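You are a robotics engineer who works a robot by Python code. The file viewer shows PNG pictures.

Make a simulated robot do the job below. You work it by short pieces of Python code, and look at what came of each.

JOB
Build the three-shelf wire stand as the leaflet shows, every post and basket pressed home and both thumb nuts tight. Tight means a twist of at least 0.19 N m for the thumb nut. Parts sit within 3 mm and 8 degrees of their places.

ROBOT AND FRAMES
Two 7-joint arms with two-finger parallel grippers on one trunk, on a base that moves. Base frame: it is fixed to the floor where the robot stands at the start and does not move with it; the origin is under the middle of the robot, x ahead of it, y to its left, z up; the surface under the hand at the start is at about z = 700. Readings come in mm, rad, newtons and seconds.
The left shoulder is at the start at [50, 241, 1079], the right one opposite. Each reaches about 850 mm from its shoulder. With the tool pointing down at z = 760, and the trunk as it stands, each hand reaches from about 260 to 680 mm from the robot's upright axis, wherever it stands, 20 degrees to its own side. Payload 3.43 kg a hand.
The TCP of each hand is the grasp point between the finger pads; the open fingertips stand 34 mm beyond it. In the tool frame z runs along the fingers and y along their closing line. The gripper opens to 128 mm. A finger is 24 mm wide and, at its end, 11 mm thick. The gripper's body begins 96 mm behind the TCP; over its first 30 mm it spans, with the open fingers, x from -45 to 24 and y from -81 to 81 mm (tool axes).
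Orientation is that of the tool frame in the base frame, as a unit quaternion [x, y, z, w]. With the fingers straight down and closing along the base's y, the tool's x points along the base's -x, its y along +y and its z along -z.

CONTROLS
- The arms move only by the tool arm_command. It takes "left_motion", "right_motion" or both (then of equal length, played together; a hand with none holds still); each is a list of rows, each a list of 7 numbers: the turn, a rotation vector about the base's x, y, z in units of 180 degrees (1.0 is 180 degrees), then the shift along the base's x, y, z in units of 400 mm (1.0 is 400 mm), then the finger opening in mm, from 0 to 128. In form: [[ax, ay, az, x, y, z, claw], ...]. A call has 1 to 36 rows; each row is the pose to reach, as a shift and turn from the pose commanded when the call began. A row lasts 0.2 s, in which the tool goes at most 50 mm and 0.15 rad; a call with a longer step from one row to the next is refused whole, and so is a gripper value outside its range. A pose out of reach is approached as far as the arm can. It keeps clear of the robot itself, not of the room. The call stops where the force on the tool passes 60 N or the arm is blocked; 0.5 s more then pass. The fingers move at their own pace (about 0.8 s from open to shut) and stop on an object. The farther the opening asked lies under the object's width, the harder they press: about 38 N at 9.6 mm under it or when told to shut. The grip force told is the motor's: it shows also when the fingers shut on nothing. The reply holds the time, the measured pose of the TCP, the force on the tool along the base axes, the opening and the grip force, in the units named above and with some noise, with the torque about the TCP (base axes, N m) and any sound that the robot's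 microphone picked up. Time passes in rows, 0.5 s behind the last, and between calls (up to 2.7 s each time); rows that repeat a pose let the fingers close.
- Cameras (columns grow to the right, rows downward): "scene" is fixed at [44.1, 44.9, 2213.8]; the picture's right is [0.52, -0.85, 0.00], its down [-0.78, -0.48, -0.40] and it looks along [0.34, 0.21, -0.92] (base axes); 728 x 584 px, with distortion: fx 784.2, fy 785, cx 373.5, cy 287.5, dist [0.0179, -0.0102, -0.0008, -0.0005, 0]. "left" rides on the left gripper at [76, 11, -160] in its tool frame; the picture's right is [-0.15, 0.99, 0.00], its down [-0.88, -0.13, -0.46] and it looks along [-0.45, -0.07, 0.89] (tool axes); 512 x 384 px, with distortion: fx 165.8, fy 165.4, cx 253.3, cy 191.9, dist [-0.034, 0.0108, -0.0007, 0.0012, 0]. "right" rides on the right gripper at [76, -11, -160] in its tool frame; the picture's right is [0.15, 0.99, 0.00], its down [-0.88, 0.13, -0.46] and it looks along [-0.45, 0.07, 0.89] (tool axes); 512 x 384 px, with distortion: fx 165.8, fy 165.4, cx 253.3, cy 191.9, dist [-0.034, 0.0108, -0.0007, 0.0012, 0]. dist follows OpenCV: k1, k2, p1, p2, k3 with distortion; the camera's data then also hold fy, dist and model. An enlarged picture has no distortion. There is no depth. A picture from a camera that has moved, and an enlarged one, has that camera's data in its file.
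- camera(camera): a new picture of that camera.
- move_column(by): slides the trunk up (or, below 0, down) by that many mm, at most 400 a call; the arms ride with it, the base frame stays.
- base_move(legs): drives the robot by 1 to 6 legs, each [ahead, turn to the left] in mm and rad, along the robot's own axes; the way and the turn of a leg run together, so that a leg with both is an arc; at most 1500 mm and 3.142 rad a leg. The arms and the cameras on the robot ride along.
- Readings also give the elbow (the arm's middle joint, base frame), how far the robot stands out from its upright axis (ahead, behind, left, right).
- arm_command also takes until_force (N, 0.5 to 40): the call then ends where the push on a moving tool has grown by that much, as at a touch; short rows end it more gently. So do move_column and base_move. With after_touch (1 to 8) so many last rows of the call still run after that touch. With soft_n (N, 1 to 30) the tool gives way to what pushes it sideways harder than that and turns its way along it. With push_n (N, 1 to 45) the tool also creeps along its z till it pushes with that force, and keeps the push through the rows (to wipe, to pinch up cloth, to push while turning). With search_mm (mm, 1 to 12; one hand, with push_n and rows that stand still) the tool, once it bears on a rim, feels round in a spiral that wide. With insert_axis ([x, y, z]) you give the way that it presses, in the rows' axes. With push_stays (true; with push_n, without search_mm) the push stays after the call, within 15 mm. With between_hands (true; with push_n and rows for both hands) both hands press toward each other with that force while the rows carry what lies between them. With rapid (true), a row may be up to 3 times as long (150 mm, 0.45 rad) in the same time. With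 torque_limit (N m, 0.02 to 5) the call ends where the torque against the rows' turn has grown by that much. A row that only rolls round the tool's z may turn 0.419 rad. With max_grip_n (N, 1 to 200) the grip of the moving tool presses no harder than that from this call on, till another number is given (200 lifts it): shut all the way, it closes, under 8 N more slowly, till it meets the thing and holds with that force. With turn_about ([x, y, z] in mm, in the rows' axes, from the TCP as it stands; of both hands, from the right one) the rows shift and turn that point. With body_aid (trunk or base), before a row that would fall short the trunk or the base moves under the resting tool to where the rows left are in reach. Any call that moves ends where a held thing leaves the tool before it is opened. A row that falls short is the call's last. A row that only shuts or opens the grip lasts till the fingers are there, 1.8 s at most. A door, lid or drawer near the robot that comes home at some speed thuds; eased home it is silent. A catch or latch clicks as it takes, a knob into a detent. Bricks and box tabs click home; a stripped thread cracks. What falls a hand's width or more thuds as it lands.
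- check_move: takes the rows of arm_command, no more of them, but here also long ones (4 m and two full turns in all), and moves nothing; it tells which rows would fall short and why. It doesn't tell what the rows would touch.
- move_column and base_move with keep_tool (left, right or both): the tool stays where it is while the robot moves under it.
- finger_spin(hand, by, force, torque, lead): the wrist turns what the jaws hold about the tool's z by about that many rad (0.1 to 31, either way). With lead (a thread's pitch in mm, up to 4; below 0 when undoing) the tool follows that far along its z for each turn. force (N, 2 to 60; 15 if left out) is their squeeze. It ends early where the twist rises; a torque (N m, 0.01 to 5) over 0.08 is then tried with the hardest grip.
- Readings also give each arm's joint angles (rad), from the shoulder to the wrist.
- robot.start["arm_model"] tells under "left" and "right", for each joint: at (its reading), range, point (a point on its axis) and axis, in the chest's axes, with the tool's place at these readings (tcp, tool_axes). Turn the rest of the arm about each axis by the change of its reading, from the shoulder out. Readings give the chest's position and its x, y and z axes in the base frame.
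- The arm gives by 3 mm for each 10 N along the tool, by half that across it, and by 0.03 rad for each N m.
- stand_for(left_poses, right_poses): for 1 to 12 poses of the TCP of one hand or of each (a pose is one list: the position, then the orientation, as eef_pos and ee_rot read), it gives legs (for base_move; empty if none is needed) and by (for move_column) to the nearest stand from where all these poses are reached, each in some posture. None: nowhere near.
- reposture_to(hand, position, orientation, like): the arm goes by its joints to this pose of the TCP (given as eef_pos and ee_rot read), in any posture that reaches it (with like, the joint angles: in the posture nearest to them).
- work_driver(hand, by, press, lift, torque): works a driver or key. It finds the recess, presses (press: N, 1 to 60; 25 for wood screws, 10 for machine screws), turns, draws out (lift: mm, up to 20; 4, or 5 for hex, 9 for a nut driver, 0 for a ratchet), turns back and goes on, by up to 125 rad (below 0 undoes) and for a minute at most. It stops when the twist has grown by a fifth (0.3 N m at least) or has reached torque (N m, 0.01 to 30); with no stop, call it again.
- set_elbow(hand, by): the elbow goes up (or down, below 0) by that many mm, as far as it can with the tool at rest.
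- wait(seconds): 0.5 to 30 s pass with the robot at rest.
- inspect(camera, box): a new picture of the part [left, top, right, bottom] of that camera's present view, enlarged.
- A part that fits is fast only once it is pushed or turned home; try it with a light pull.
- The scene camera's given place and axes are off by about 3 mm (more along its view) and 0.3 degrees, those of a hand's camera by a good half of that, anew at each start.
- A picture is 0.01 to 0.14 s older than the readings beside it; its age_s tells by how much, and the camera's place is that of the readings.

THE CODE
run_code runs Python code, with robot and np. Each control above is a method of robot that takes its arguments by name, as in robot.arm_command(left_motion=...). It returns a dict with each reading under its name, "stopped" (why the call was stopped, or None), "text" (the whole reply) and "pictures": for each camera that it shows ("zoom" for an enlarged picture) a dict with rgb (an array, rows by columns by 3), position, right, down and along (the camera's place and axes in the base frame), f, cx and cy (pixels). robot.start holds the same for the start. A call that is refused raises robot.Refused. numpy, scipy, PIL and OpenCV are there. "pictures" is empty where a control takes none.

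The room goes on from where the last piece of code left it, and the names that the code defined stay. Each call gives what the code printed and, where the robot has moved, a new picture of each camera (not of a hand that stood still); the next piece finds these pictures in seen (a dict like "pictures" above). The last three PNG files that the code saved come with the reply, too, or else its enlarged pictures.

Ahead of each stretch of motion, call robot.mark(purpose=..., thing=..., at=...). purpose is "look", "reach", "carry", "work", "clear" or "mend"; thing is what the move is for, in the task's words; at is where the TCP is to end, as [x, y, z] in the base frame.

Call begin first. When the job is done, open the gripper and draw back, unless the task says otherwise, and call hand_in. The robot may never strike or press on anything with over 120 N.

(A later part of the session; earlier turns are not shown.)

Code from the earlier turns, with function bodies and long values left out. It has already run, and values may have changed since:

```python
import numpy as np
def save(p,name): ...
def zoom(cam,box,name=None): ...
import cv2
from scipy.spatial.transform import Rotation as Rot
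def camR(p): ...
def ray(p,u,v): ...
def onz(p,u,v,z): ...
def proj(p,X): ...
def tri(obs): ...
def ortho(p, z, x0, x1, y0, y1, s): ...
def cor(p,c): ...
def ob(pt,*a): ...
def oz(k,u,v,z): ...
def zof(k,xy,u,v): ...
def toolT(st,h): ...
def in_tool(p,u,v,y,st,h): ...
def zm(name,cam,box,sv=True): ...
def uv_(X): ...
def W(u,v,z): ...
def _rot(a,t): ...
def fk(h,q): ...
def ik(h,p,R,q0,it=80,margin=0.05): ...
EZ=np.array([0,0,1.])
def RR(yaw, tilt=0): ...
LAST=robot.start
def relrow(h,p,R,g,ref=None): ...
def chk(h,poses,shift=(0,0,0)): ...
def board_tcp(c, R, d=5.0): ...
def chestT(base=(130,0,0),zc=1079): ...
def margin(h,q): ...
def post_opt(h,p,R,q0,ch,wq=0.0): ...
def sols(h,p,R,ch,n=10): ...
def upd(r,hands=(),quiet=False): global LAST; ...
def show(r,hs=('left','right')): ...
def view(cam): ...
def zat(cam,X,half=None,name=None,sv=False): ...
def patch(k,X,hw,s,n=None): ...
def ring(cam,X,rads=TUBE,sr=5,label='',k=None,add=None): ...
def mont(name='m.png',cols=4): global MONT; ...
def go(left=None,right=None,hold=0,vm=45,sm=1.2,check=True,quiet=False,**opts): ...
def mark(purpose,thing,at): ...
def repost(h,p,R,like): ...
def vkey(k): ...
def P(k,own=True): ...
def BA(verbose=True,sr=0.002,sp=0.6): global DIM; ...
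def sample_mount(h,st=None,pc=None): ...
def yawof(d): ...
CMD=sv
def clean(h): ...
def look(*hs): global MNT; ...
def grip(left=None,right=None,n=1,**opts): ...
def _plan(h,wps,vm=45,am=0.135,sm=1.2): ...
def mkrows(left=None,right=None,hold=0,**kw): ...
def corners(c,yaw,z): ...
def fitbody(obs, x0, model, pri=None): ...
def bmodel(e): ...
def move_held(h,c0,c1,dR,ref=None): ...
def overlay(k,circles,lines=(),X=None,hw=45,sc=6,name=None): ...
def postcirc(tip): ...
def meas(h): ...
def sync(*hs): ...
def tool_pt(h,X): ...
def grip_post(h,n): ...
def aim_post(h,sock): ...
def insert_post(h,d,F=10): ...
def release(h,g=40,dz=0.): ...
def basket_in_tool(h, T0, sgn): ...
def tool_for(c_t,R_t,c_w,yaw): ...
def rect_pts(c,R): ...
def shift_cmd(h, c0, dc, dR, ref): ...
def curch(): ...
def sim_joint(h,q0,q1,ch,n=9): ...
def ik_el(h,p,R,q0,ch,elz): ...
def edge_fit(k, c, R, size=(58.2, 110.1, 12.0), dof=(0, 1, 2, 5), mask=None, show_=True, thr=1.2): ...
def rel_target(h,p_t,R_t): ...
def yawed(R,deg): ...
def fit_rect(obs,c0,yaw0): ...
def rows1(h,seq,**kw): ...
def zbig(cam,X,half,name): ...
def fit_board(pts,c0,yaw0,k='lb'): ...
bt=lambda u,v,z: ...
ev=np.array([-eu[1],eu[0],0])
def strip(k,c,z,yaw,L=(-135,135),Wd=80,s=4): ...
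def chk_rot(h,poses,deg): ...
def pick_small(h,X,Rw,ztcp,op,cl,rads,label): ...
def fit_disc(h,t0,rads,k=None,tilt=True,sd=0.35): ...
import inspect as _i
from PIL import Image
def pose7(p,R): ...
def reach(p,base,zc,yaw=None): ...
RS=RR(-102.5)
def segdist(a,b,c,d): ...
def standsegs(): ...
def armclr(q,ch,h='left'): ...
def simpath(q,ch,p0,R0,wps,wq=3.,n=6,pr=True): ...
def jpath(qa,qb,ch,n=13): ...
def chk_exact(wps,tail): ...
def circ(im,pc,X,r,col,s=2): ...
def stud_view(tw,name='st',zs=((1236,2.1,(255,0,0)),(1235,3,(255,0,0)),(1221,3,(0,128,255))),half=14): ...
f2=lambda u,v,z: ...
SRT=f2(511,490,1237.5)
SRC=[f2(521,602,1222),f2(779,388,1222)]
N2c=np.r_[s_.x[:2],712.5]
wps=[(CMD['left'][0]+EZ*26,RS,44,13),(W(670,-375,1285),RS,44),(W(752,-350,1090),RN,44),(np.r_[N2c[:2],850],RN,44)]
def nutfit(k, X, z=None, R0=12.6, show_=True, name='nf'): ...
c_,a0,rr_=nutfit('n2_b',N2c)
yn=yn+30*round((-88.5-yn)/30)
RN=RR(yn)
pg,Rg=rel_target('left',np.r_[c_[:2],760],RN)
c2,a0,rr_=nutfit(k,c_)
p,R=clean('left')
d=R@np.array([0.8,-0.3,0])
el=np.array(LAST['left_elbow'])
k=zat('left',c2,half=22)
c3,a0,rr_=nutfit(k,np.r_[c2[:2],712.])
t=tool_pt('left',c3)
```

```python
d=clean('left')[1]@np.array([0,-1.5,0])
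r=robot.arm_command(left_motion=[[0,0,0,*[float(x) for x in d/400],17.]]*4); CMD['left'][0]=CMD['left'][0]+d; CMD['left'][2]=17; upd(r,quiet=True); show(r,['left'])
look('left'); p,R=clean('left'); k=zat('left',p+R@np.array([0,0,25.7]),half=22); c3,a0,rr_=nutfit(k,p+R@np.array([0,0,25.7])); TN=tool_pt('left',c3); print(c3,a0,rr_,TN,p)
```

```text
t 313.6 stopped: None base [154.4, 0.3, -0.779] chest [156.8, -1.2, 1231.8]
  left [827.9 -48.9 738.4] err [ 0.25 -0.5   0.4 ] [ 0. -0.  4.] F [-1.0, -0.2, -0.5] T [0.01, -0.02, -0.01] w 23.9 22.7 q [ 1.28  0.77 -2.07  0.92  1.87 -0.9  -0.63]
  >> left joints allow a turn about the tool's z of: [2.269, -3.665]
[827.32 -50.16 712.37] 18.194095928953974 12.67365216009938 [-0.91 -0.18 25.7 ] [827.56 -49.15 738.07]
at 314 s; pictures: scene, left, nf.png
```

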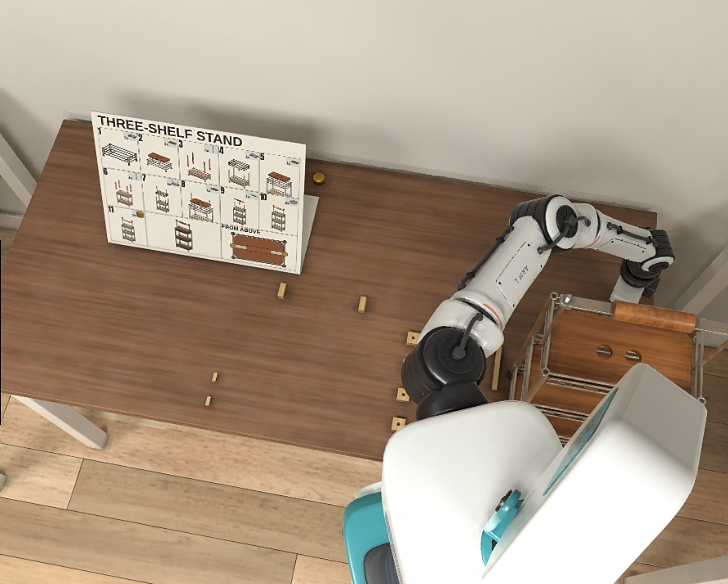

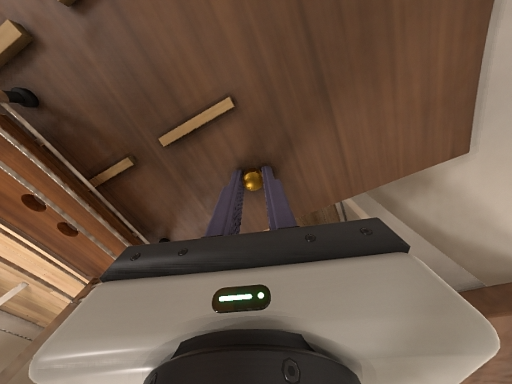

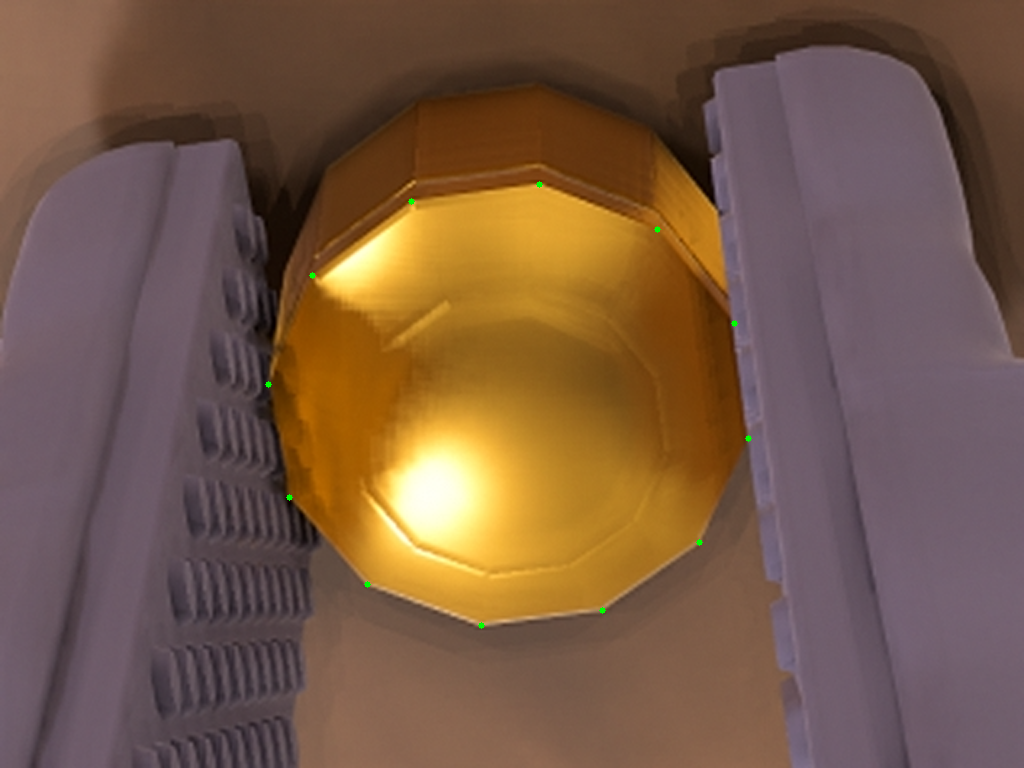

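```python
c0=CMD['left'][0].copy(); pt=np.r_[SRT[:2],0]-RS@np.r_[TN[:2],0]
wps=[(c0+EZ*25,CMD['left'][1],17,12),(c0+EZ*130,CMD['left'][1],17),(W(750,-352,1090),RS,17),(W(665,-375,1294),RS,17),(pt+EZ*1296,RS,17,30),(pt+EZ*1287,RS,17,9)]
mark('carry','thumb nut',pt+EZ*1272)
r=go(left=wps)
def nut_view(name='st',ref=None,half=22):
    look('left'); p,R=clean('left'); k=zat('left',p+R@np.array([0,0,38]),half=half,name=name,sv=False); pc=P(k,False)
    c,a0,rr_=nutfit(k,p+R@np.array([TN[0],TN[1],TN[2]]),show_=False); print('tcp',p,'nut',c,tool_pt('left',c),round(a0,1),round(rr_,2))
    im=cv2.resize(pc['rgb'].astype(np.uint8),None,fx=2,fy=2,interpolation=cv2.INTER_CUBIC)
    circ(im,pc,np.r_[c[:2],1223.5],8.95,(0,255,0))
    if ref is not None:
        for X in ref: 
            a,b_=proj(pc,X+np.r_[c[:2],0])[0]; cv2.circle(im,(int(round(a*2+.5)),int(round(b_*2+.5))),3,(255,0,0),-1)
    Image.fromarray(im).save(name+'.png'); return pc,c
REFR=[x-np.r_[SRT[:2],0] for x in SRC]; REFR+= [x+ev*s for x in REFR[:2] for s in (10,20,30,40,50)]
pc,c=nut_view(ref=REFR)
```

```text
t 318.3 stopped: None base [154.4, 0.3, -0.779] chest [158.4, -0.1, 1230.8]
  left [ 618.8 -175.7 1285.4] err [-0.08 -0.23 -1.6 ] [-3. -3.  6.] F [0.6, 0.6, -0.7] T [0.01, 0.0, -0.01] w 23.9 22.9 q [ 2.41  0.56 -1.91  1.38  2.23 -1.84 -0.22]
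  >> left joints allow a turn about the tool's z of: [2.793, -3.491]
tcp [ 618.68 -176.69 1284.86] nut [ 618.3  -177.67 1259.17] [-0.87 -0.22 25.7 ] 3.0 12.66
at 318 s; pictures: scene, left, st.png
```

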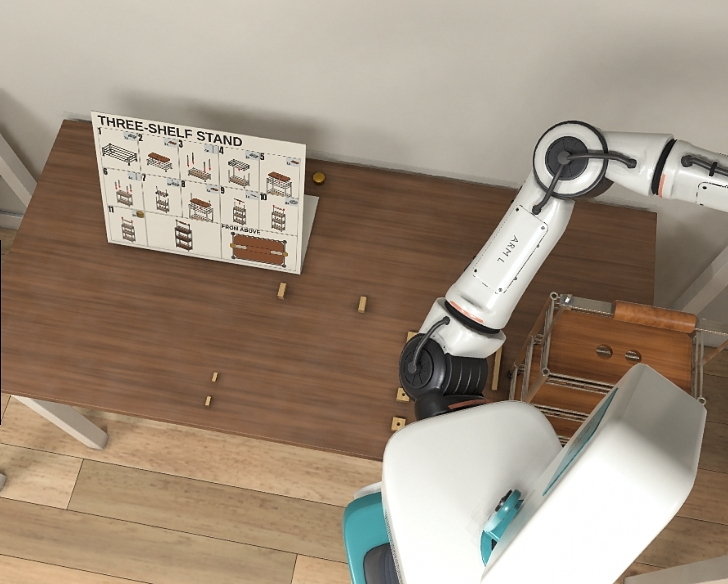

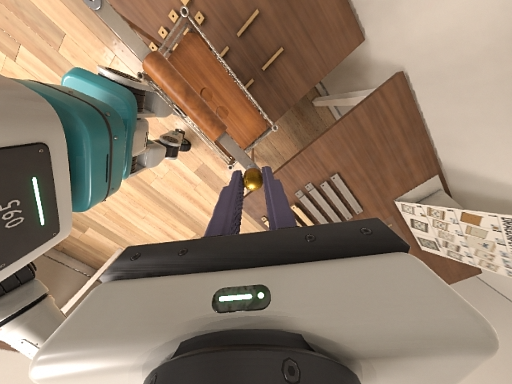

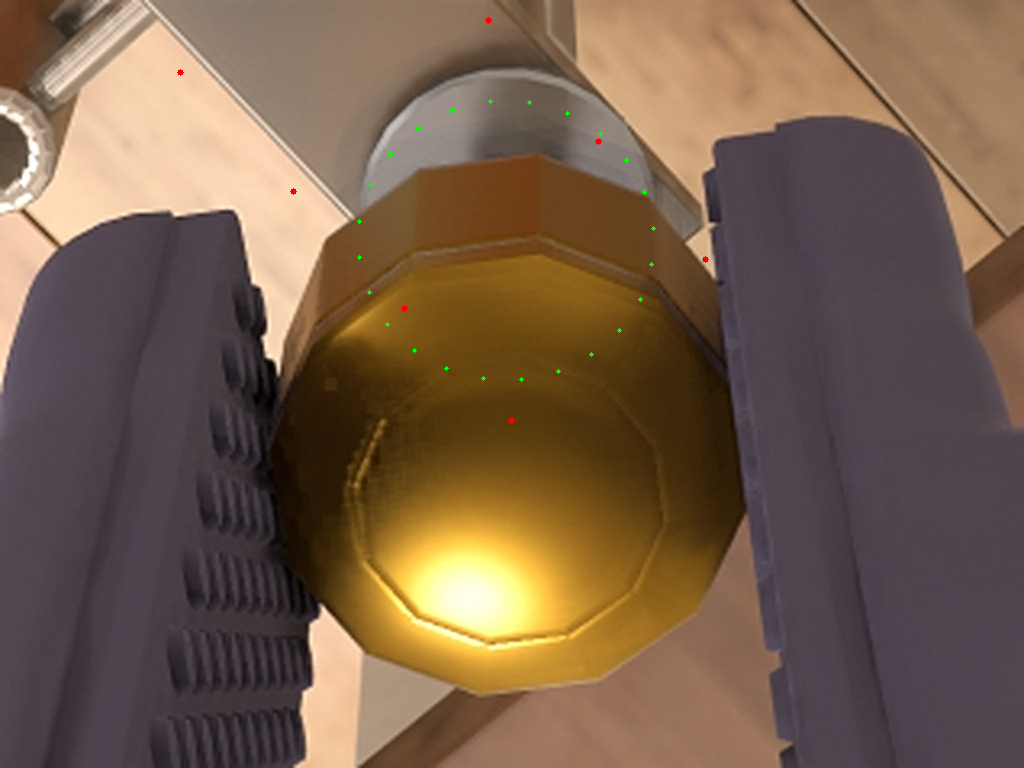

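```python
R=CMD['left'][1]; d=R@np.array([1.7,0,0]); c0=CMD['left'][0].copy()
r=go(left=[(c0+d-EZ*3,R,17,2),(c0+d-EZ*5.5,R,17,2)])
pc,c=nut_view(ref=REFR)
```

```text
t 319.5 stopped: None base [154.4, 0.3, -0.779] chest [158.3, -0.2, 1230.8]
  left [ 620.  -174.5 1282.1] err [ 0.75 -0.69  0.6 ] [-3. -3.  6.] F [0.2, 0.6, -1.9] T [-0.03, -0.02, 0.0] w 23.9 23.1 q [ 2.4   0.58 -1.91  1.4   2.22 -1.83 -0.22]
  >> left joints allow a turn about the tool's z of: [2.793, -3.491]
tcp [ 618.7  -174.92 1279.46] nut [ 618.36 -175.85 1253.76] [-0.85 -0.24 25.7 ] 3.1 12.66
at 320 s; pictures: scene, left, st.png
```

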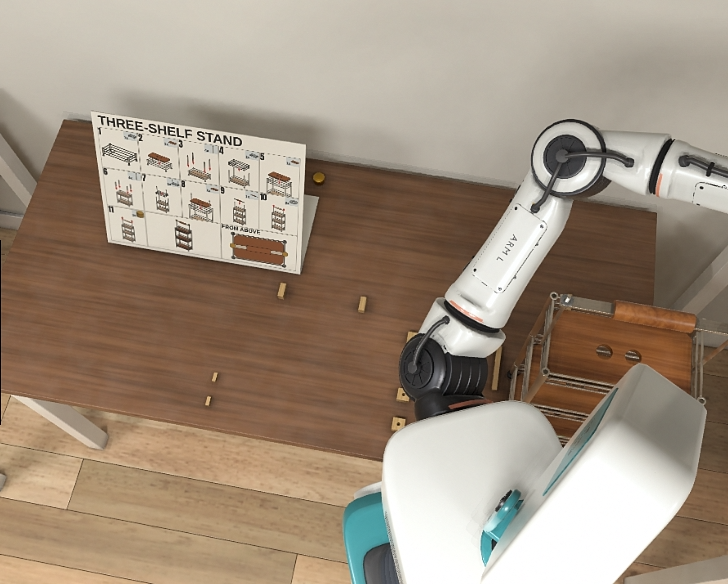

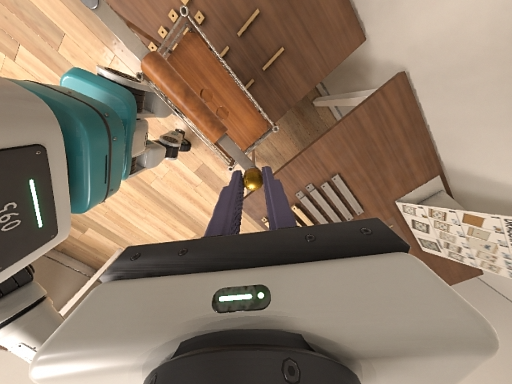

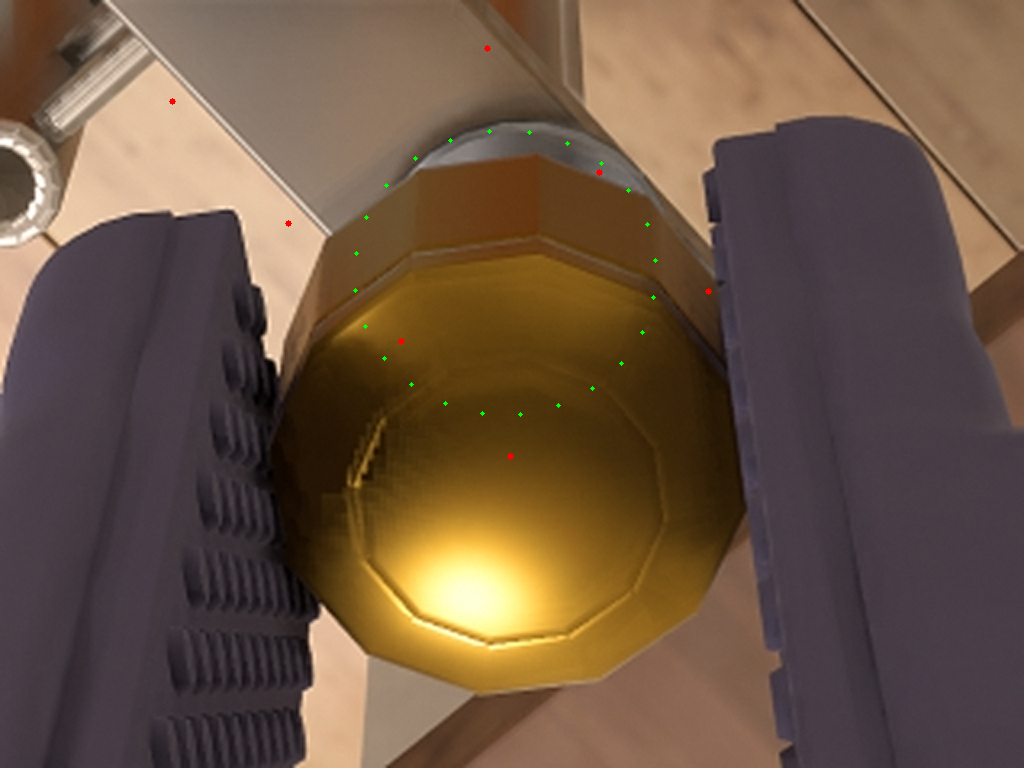

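```python
R=CMD['left'][1]; d=R@np.array([0,0.7,0]); c0=CMD['left'][0].copy()
r=go(left=[(c0+d-EZ*1.5,R,17,1.0),(c0+d-EZ*17,R,17,1.5)],until_force=5)
print([l for l in r['text'].split('\n') if 'heard' in l])
pc,c=nut_view(ref=REFR)
```

```text
t 321.6 stopped: stopped in row 8 (left hand): the force on the tool changed by as much as was asked; the commanded pose now lies on the row's line, as far along as the tool got base [154.4, 0.3, -0.779] chest [158.2, -0.1, 1230.8]
  left [ 620.4 -173.  1276.5] err [0. 0. 0.] [0. 0. 0.] F [-0.6, -0.1, 0.0] T [-0.01, -0.02, 0.02] w 23.9 23.2 q [ 2.4   0.59 -1.91  1.41  2.21 -1.83 -0.21]
  >> left joints allow a turn about the tool's z of: [2.793, -3.491]
  >> stopped in row 8 (left hand): the force on the tool changed by as much as was asked; the commanded pose now lies on the row's line, as far along as the tool got
[]
tcp [ 619.33 -173.82 1276.55] nut [ 618.93 -174.76 1250.85] [-0.88 -0.26 25.7 ] 3.2 12.66
at 322 s; pictures: scene, left, st.png
```

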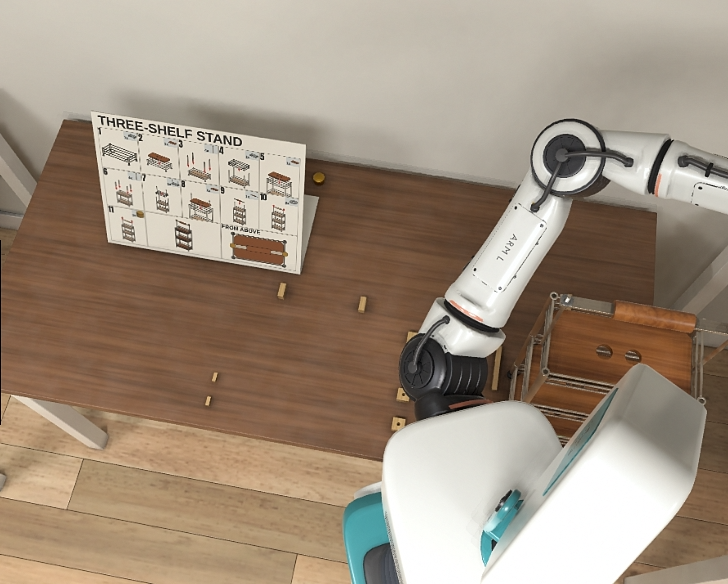

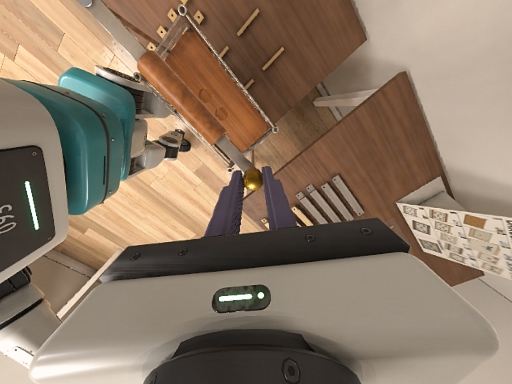

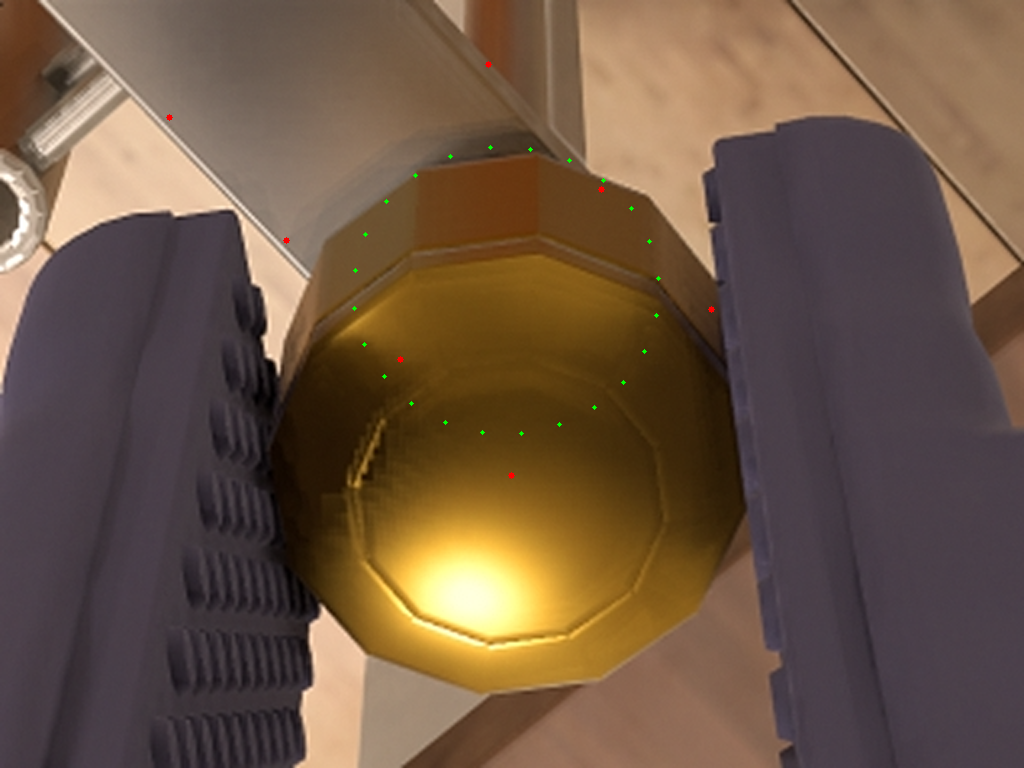

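```python
sync('left'); R=CMD['left'][1]; d=R@np.array([-1.0,0,0])
mark('work','thumb nut',CMD['left'][0]+d-EZ*4)
r=robot.arm_command(left_motion=[[0,0,0,*[float(x) for x in d/400],17.]]*6,push_n=5); upd(r,('left',),quiet=True); show(r,['left']); print(r['text'][:520])
pc,c=nut_view(ref=REFR)
```

```text
t 323.1 stopped: None base [154.4, 0.3, -0.779] chest [156.9, 0.5, 1231.2]
  left [ 618.8 -175.8 1267.2] err [0. 0. 0.] [0. 0. 0.] F [-1.0, -1.3, 3.9] T [0.08, 0.15, 0.0] w 23.9 23.1 q [ 2.38  0.59 -1.91  1.43  2.2  -1.8  -0.2 ]
  >> left joints allow a turn about the tool's z of: [2.793, -3.491]
time: 323.1
left_eef_pos: [618.8, -175.8, 1267.2]
left_ee_rot: [0.779, 0.627, -0.002, 0.002]
left_wrist_force: [-1.0, -1.3, 3.9]
left_mean force: [-0.27, -0.19, 0.07]
left_torque: [0.08, 0.15, 0.0]
left_gripper_width: 23.9
left_gripper_force: 23.1
left_joint angles: [2.382, 0.595, -1.908, 1.433, 2.203, -1.805, -0.204]
left_elbow: [608.6, 115.7, 1419.5]
right_eef_pos: [379.1, -549.1, 1100.7]
right_ee_rot: [-0.577, 0.817, 0.003, 0.002]
right_wrist_force: [0.3, 0.4, 1.1]
right_mean force: [0.06, -0.07, 0.02]
right_tor
tcp [ 619.87 -175.75 1267.08] nut [ 619.44 -176.68 1241.38] [-0.87 -0.24 25.7 ] 3.1 12.66
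at 323 s; pictures: scene, left, st.png
```

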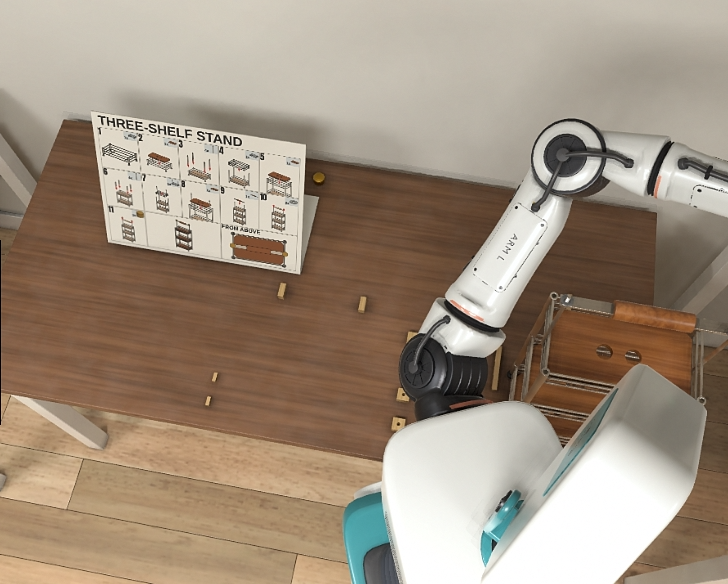

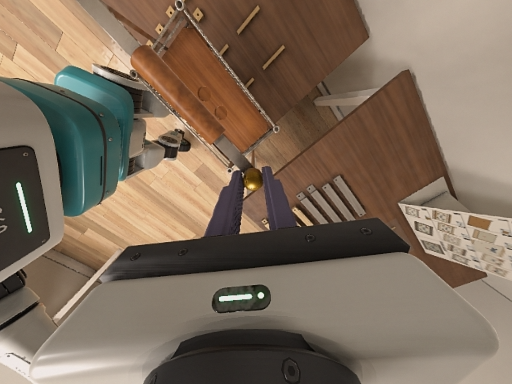

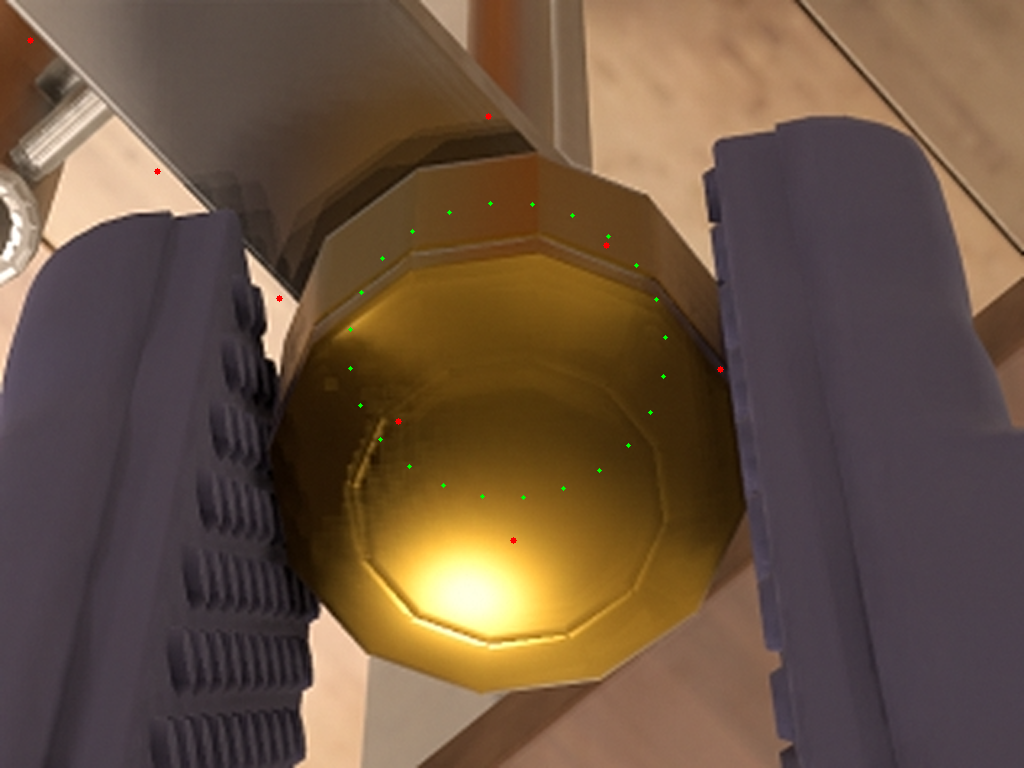

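```python
sync('left'); R=CMD['left'][1]; d=R@np.array([-0.87,-0.24,0])+EZ*0.5
r=robot.arm_command(left_motion=[[0,0,0,0,0,0.5/400,33.],[0,0,0,0,0,0.5/400,33.],[0,0,0,*[float(x) for x in d/400],33.]]); CMD['left'][0]=CMD['left'][0]+d; CMD['left'][2]=33; upd(r,quiet=True); show(r,['left'])
pc,c=nut_view(ref=REFR)
```

```text
t 324.8 stopped: None base [154.4, 0.3, -0.779] chest [156.6, 0.7, 1230.9]
  left [ 620.1 -176.5 1266.8] err [ 1.19  0.07 -0.84] [-1.  0.  1.] F [-0.5, 0.5, -0.6] T [0.03, -0.01, 0.02] w 33.0 0.1 q [ 2.38  0.59 -1.91  1.44  2.2  -1.8  -0.2 ]
  >> left joints allow a turn about the tool's z of: [2.793, -3.491]
tcp [ 619.53 -176.28 1265.66] nut [ 618.38 -178.01 1239.96] [-1.85 -0.79 25.71] 2.3 12.71
at 325 s; pictures: scene, left, st.png
```

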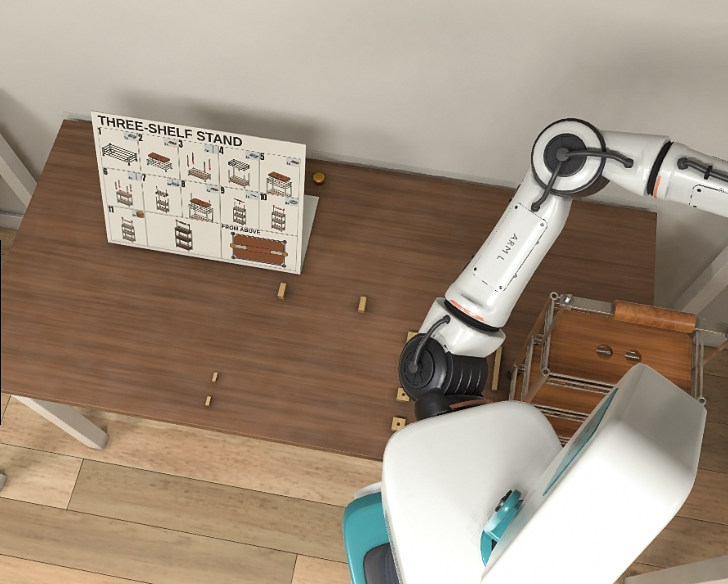

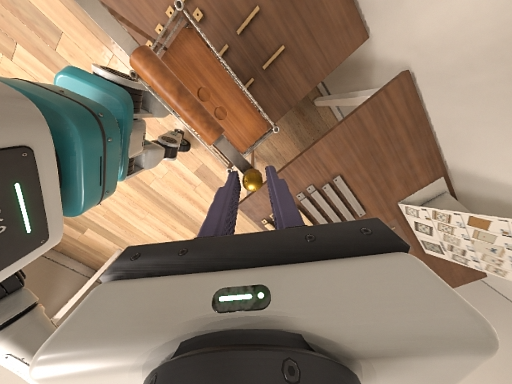

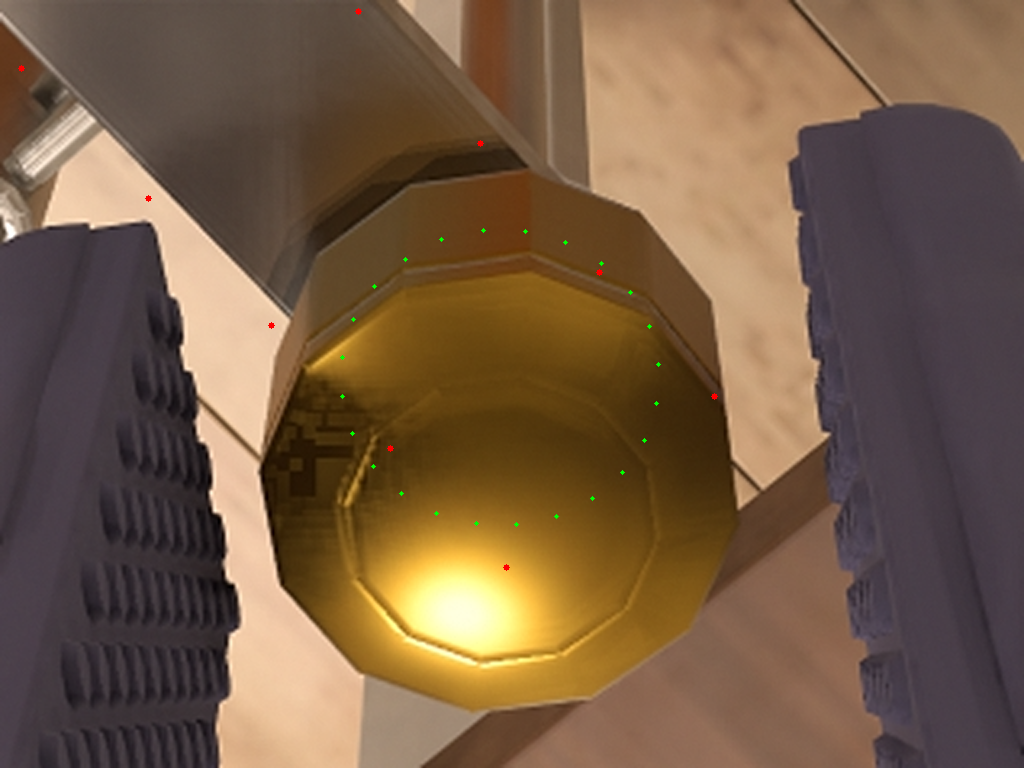

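```python
R=CMD['left'][1]; d=R@np.array([-1.5,-0.8,0])
r=rows1('left',[d,d])
pc,c=nut_view(ref=REFR)
```

```text
t 325.4 stopped: None base [154.4, 0.3, -0.779] chest [156.6, 0.7, 1230.9]
  left [ 619.9 -177.8 1266.6] err [ 2.09  0.06 -1.05] [-1.  0.  1.] F [-0.5, -0.2, -0.1] T [-0.03, 0.01, -0.01] w 33.0 0.0 q [ 2.38  0.59 -1.91  1.43  2.2  -1.8  -0.2 ]
  >> left joints allow a turn about the tool's z of: [2.793, -3.491]
tcp [ 619.26 -177.3  1266.06] nut [ 618.99 -177.13 1240.36] [ 0.22 -0.32 25.7 ] 1.3 12.79
at 325 s; pictures: scene, st.png
```

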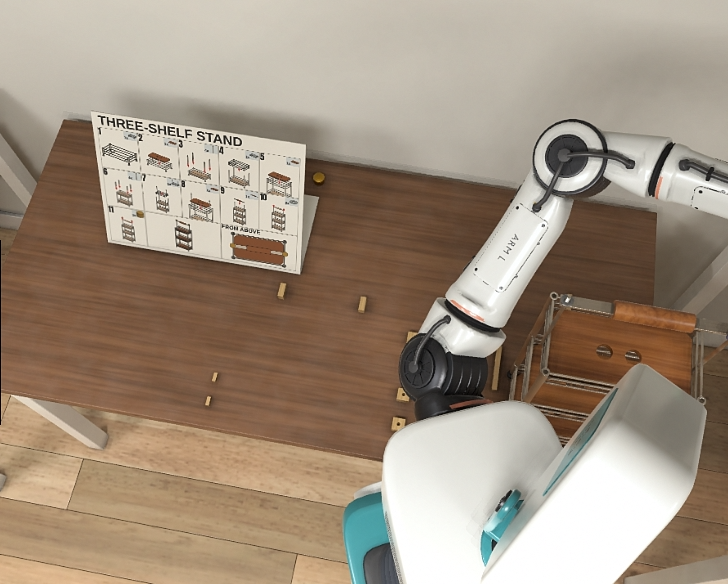

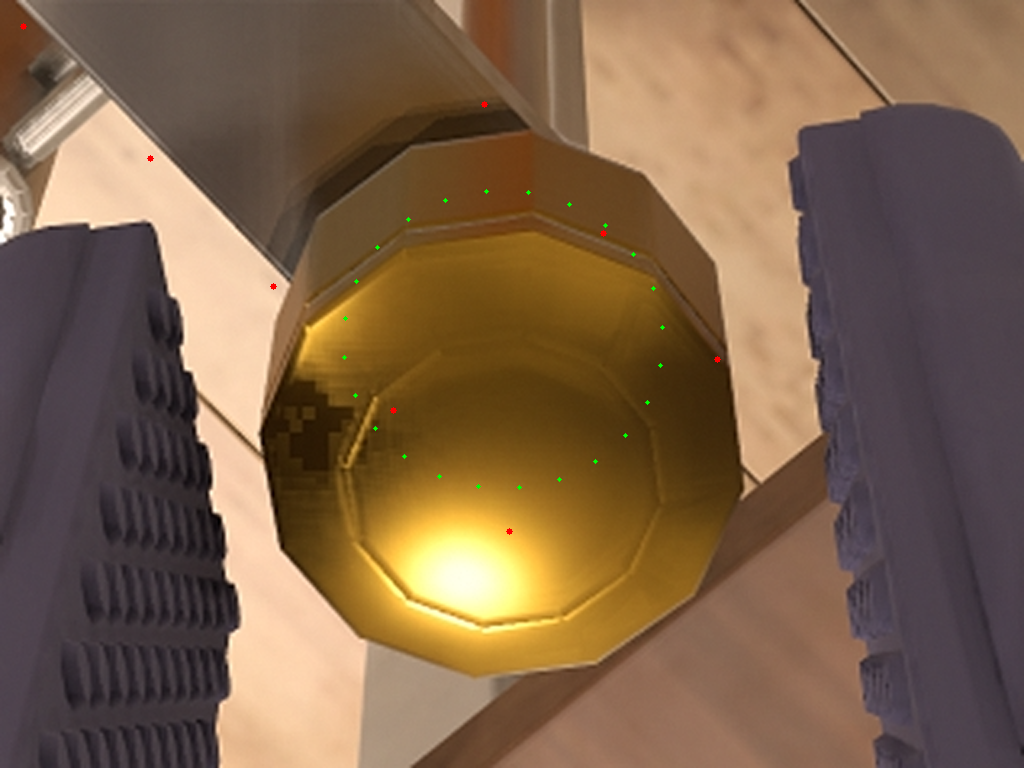

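```python
mark('work','thumb nut',CMD['left'][0]-EZ*4)
r=robot.finger_spin(hand='left',by=31,force=15,torque=0.28,lead=1.0); upd(r,('left',),quiet=True); CMD['left'][2]=r['left_gripper_width']; print(r['text']); 
pc,c=nut_view()
```

```text
time: 384.7
left_eef_pos: [618.1, -175.8, 1274.9]
left_ee_rot: [0.709, -0.706, -0.003, 0.002]
left_wrist_force: [-0.1, 0.8, 0.7]
left_mean force: [1.09, -0.54, 1.17]
left_torque: [0.04, -0.02, -0.02]
left_gripper_width: 37.9
left_gripper_force: 0.1
left_joint angles: [2.128, 0.609, -1.492, 1.41, 1.998, -2.018, -3.005]
left_elbow: [634.5, 89.1, 1375.5]
right_eef_pos: [380.6, -549.4, 1121.8]
right_ee_rot: [-0.577, 0.817, 0.002, 0.001]
right_wrist_force: [-0.2, 0.5, 0.8]
right_mean force: [0.0, -0.11, -0.09]
right_torque: [0.02, 0.0, 0.01]
right_gripper_width: 36.1
right_gripper_force: 0.1
right_joint angles: [1.873, 0.616, -1.665, 1.288, 1.789, -1.719, -1.335]
right_elbow: [87.4, -499.7, 1307.6]
trunk travel left (down, up): [-403.0, -2.0]
robot x, y, heading: [154.4, 0.3, -0.779]
stands out: [615.0, 280.0, 467.0, 469.0]
chest position: [156.7, -0.0, 1231.7]
chest axes: [[0.7093, -0.7049, 0.0], [0.7049, 0.7093, 0.0], [0.0, 0.0, 1.0]]
fingers rolled: 6.266
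strokes: 10
tcp [ 619.71 -172.89 1275.49] nut [ 621.75 -175.11 1249.79] [ 2.28 -2.18 25.69] 8.0 12.75
at 385 s; pictures: scene, right, left, st.png
```

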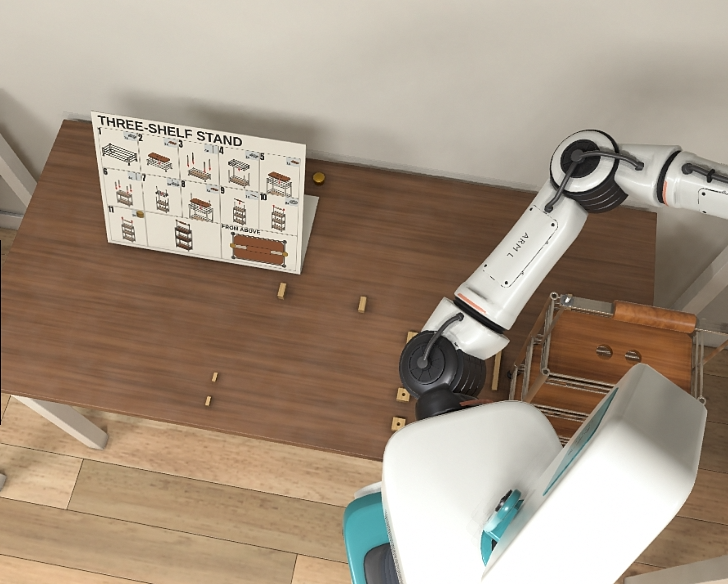

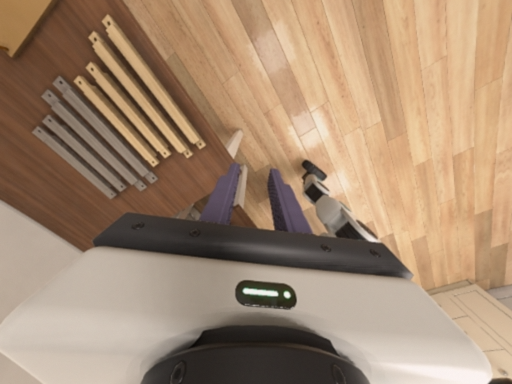

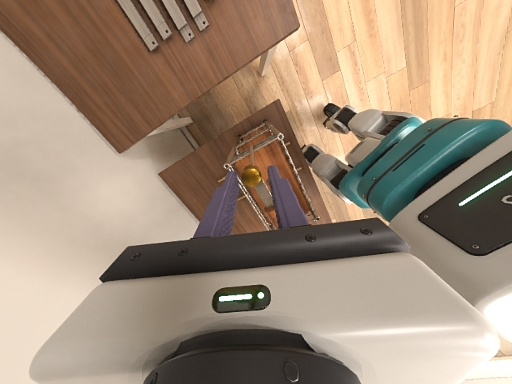

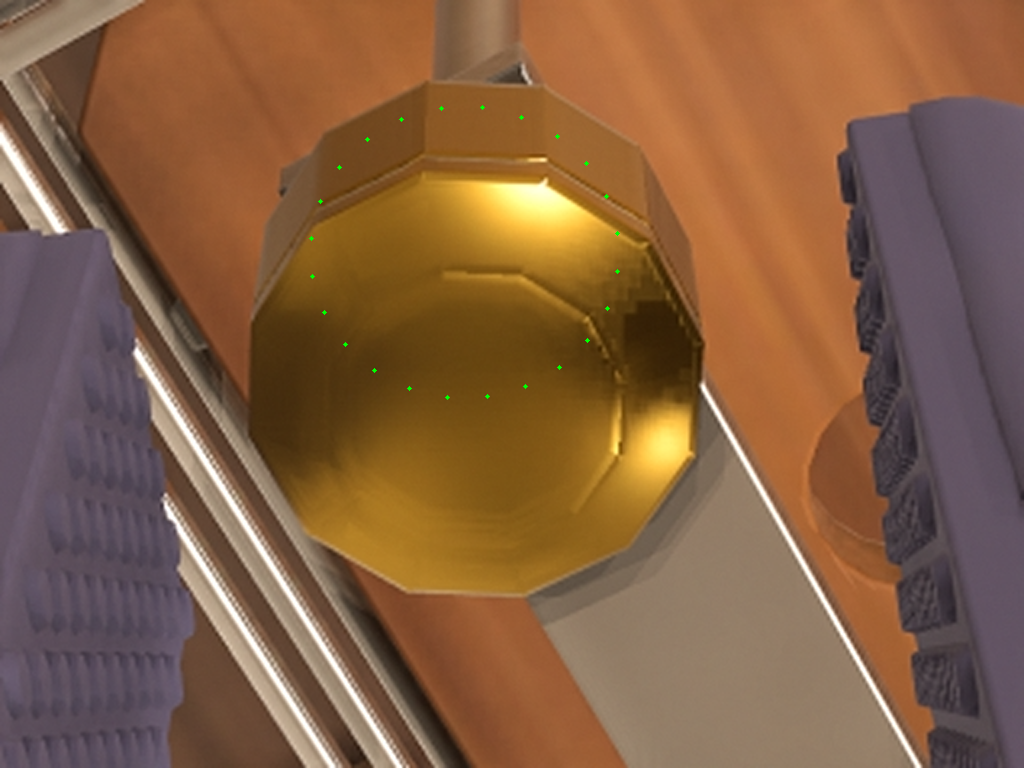

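```python
look('left'); p,R=clean('left'); k=zat('left',p+R@np.array([0,0,38]),half=22,name='st2',sv=False); pc=P(k,False)
for tz in (35,37,39):
    X=onz(pc,476/2,385/2,p[2]-tz); c,a0,rr_=nutfit(k,X,name='nf'); print(tz,c,tool_pt('left',c),a0,rr_)
print(p,LAST['left_eef_pos'])
f2=lambda u,v,z: onz(pc,u/2-0.25,v/2-0.25,z)
k=zat('left',p+R@np.array([0,0,38]),half=42,name='st3',sv=True)
```

```text
35 [ 621.34 -173.45 1240.48] [ 0.61 -1.84 34.99] 5.010551533907545 12.714417396130628
37 [ 621.47 -172.65 1238.48] [-0.19 -1.99 36.99] 5.059734971285836 12.84140282066997
39 [ 621.6  -171.85 1236.48] [-0.98 -2.13 38.99] 5.00180549492191 12.971628361792895
[ 619.7  -172.91 1275.48] [618.1, -175.8, 1274.9]
at 385 s; pictures: nf.png, st3.png
```

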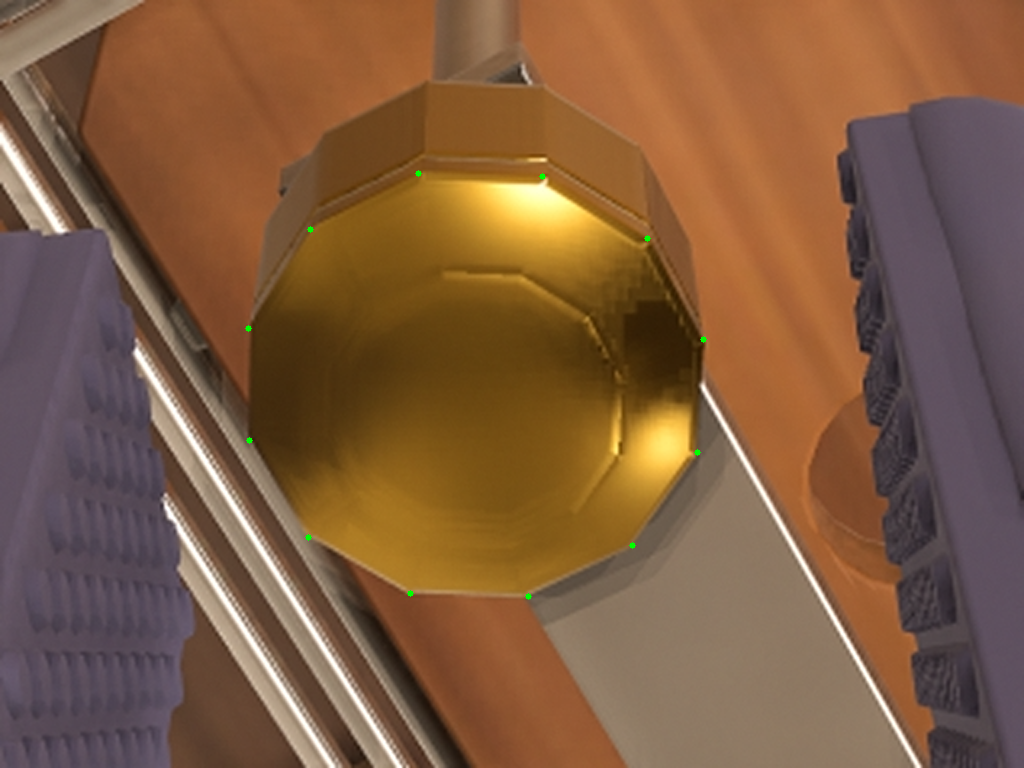

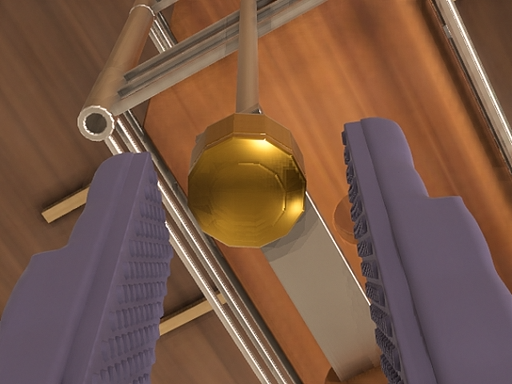

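```python
print({k:v for k,v in LAST.items() if k not in ('text','pictures') and not k.startswith('right')})
print(CMD['left'][0],yawof(CMD['left'][1]))
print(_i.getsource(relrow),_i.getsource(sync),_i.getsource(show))
```

```text
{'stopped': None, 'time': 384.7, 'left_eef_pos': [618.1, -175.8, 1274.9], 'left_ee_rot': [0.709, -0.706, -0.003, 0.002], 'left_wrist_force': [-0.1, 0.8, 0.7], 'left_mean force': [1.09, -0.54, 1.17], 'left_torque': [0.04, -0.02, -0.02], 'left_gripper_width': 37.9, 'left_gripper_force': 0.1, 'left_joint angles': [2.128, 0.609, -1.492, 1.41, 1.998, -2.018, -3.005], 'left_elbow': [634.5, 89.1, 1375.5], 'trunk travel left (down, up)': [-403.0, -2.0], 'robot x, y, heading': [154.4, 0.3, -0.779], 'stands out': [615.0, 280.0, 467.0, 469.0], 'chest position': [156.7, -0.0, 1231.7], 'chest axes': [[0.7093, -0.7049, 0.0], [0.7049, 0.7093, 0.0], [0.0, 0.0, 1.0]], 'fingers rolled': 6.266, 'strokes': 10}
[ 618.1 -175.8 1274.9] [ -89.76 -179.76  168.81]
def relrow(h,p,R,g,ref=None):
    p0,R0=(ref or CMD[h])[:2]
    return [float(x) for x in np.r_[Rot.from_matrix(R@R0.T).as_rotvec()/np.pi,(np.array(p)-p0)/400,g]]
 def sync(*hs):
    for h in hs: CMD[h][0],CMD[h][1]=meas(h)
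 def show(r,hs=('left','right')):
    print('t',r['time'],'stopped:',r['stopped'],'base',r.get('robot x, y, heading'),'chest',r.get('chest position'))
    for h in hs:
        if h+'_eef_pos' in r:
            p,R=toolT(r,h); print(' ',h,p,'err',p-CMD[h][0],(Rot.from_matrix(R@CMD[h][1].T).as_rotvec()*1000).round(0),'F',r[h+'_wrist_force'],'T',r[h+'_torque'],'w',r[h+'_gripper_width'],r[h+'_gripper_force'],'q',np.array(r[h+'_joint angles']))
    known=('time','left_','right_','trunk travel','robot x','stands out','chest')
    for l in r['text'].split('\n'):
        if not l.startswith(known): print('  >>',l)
at 385 s; pictures: none, as the robot has not moved
```

```python
def roll_rows(deg,g,dz=0.,dxy=(0,0),step=0.40):
    # deg>0: clockwise seen from above; about the tool's own z
    ax_=CMD['left'][1][:,2]; n=int(np.ceil(abs(np.radians(deg))/step))
    return [[*[float(x) for x in ax_*deg/180*i/n],float(dxy[0]/400*i/n),float(dxy[1]/400*i/n),float(dz/400*i/n),float(g)] for i in range(1,n+1)]
def yaw_(R): return np.degrees(np.arctan2(-R[1,0],-R[0,0]))
print(yaw_(CMD['left'][1]))
mark('work','thumb nut',np.r_[CMD['left'][0][:2],1265.5])
r=go(left=[(CMD['left'][0]+np.array([1.5,-0.4,0]),RR(20),36)])
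print(LAST['left_elbow'],LAST['right_eef_pos'])
def nutm(tz0,half=22,show_=True):
    look('left'); p,R=clean('left'); k=zat('left',p+R@np.array([0,0,tz0+8]),half=half); 
    c,a0,rr_=nutfit(k,p+R@np.array([0,0,tz0]),show_=show_); t=tool_pt('left',c); cam=R.T@(np.array(P(k,False)['position'])-p)
    t2=cam+(t-cam)*12.72/rr_
    print('tcp',p,LAST['left_eef_pos'],'nut in tool',t2.round(2),'rim z %.1f'%(0.5*(p[2]+LAST['left_eef_pos'][2])-t2[2]),'a0 %.1f'%a0,'yaw %.1f'%yaw_(R)); return t2,a0
t2,a0=nutm(LAST['left_eef_pos'][2]-1240)
```

```text
90.24266087243875
Traceback (most recent call last):
  File "code167", line 9, in <module>
    r=go(left=[(CMD['left'][0]+np.array([1.5,-0.4,0]),RR(20),36)])
  File "code26", line 36, in go
    if 'every row is in reach' not in t: raise RuntimeError('CHECK: '+t)
                                         ^^^^^^^^^^^^^^^^^^^^^^^^^^^^^^^
RuntimeError: CHECK: left hand would fall short: row 2, 3, 4, 5, 6, 7, 8, 9, 10, 11 (row 2: joint 6, 7 at its end (1 is at the shoulder); short by 3.0 mm and 0.157 rad; another posture of the arm reaches the last pose; with body_aid the robot looks for a place from which the rows are in reach)
at 385 s; pictures: scene
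```

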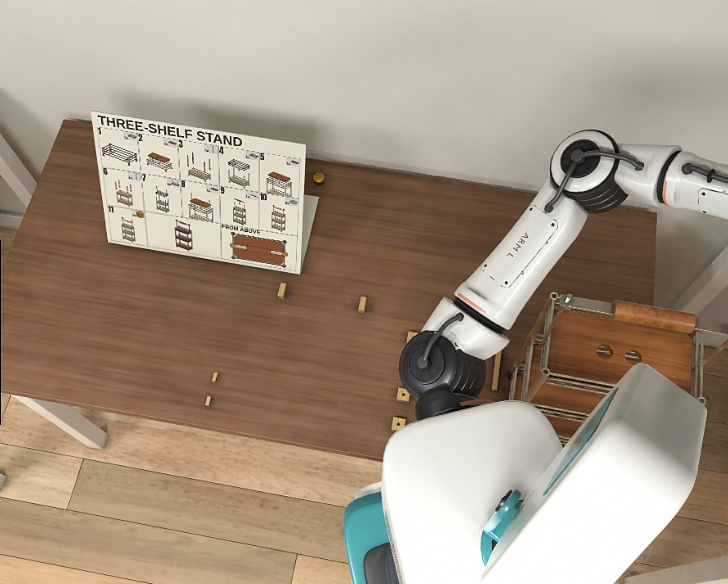

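```python
def nutm(tz0,half=22,show_=True):
    look('left'); p,R=clean('left'); k=zat('left',p+R@np.array([0,0,tz0+8]),half=half); 
    c,a0,rr_=nutfit(k,p+R@np.array([0,0,tz0]),show_=show_); t=tool_pt('left',c); cam=R.T@(np.array(P(k,False)['position'])-p)
    t2=cam+(t-cam)*12.72/rr_
    print('tcp',p,LAST['left_eef_pos'],'nut in tool',t2.round(2),'rim z %.1f'%(0.5*(p[2]+LAST['left_eef_pos'][2])-t2[2]),'a0 %.1f'%a0,'yaw %.1f'%yaw_(R)); return t2,a0
def vroll(deg,g,dz=0.,dxy=(0,0),step=0.40,pre=[],**kw):
    # deg>0: clockwise seen from above
    rows=pre+roll_rows(deg,g,dz,dxy,step)
    t=robot.check_move(left_motion=rows)['text']
    if 'every row is in reach' not in t: raise RuntimeError(t)
    r=robot.arm_command(left_motion=rows,**kw); CMD['left'][2]=g
    if r['stopped'] or 'push_n' in kw: upd(r,('left',),quiet=True)
    else:
        CMD['left'][0]=CMD['left'][0]+np.r_[dxy,dz]; CMD['left'][1]=Rot.from_rotvec(CMD['left'][1][:,2]*np.radians(deg)).as_matrix()@CMD['left'][1]; upd(r,quiet=True)
    show(r,['left']); return r
CMD['left'][1]=RR(90.24)
r=vroll(-319.8,36,dz=-2.5,dxy=(1.5,-0.4))
print(LAST['left_elbow'],LAST['right_eef_pos'])
t2,a0=nutm(LAST['left_eef_pos'][2]-1240)
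```

```text
t 387.9 stopped: None base [154.4, 0.3, -0.779] chest [156.5, -0.1, 1231.2]
  left [ 620.6 -175.6 1274.5] err [1.  0.6 2.1] [7. 3. 0.] F [0.0, -1.2, -0.9] T [0.04, 0.04, 0.01] w 36.4 0.1 q [ 2.55  0.5  -2.18  1.4   2.38 -1.71  2.33]
  >> left joints allow a turn about the tool's z of: [5.411, -0.873]
[575.2, 113.9, 1456.8] [380.5, -549.4, 1121.8]
tcp [ 621.73 -174.89 1274.47] [620.6, -175.6, 1274.5] nut in tool [-0.67 -0.08 36.28] rim z 1238.2 a0 4.0 yaw 50.0
at 388 s; pictures: scene, left, nf.png
```

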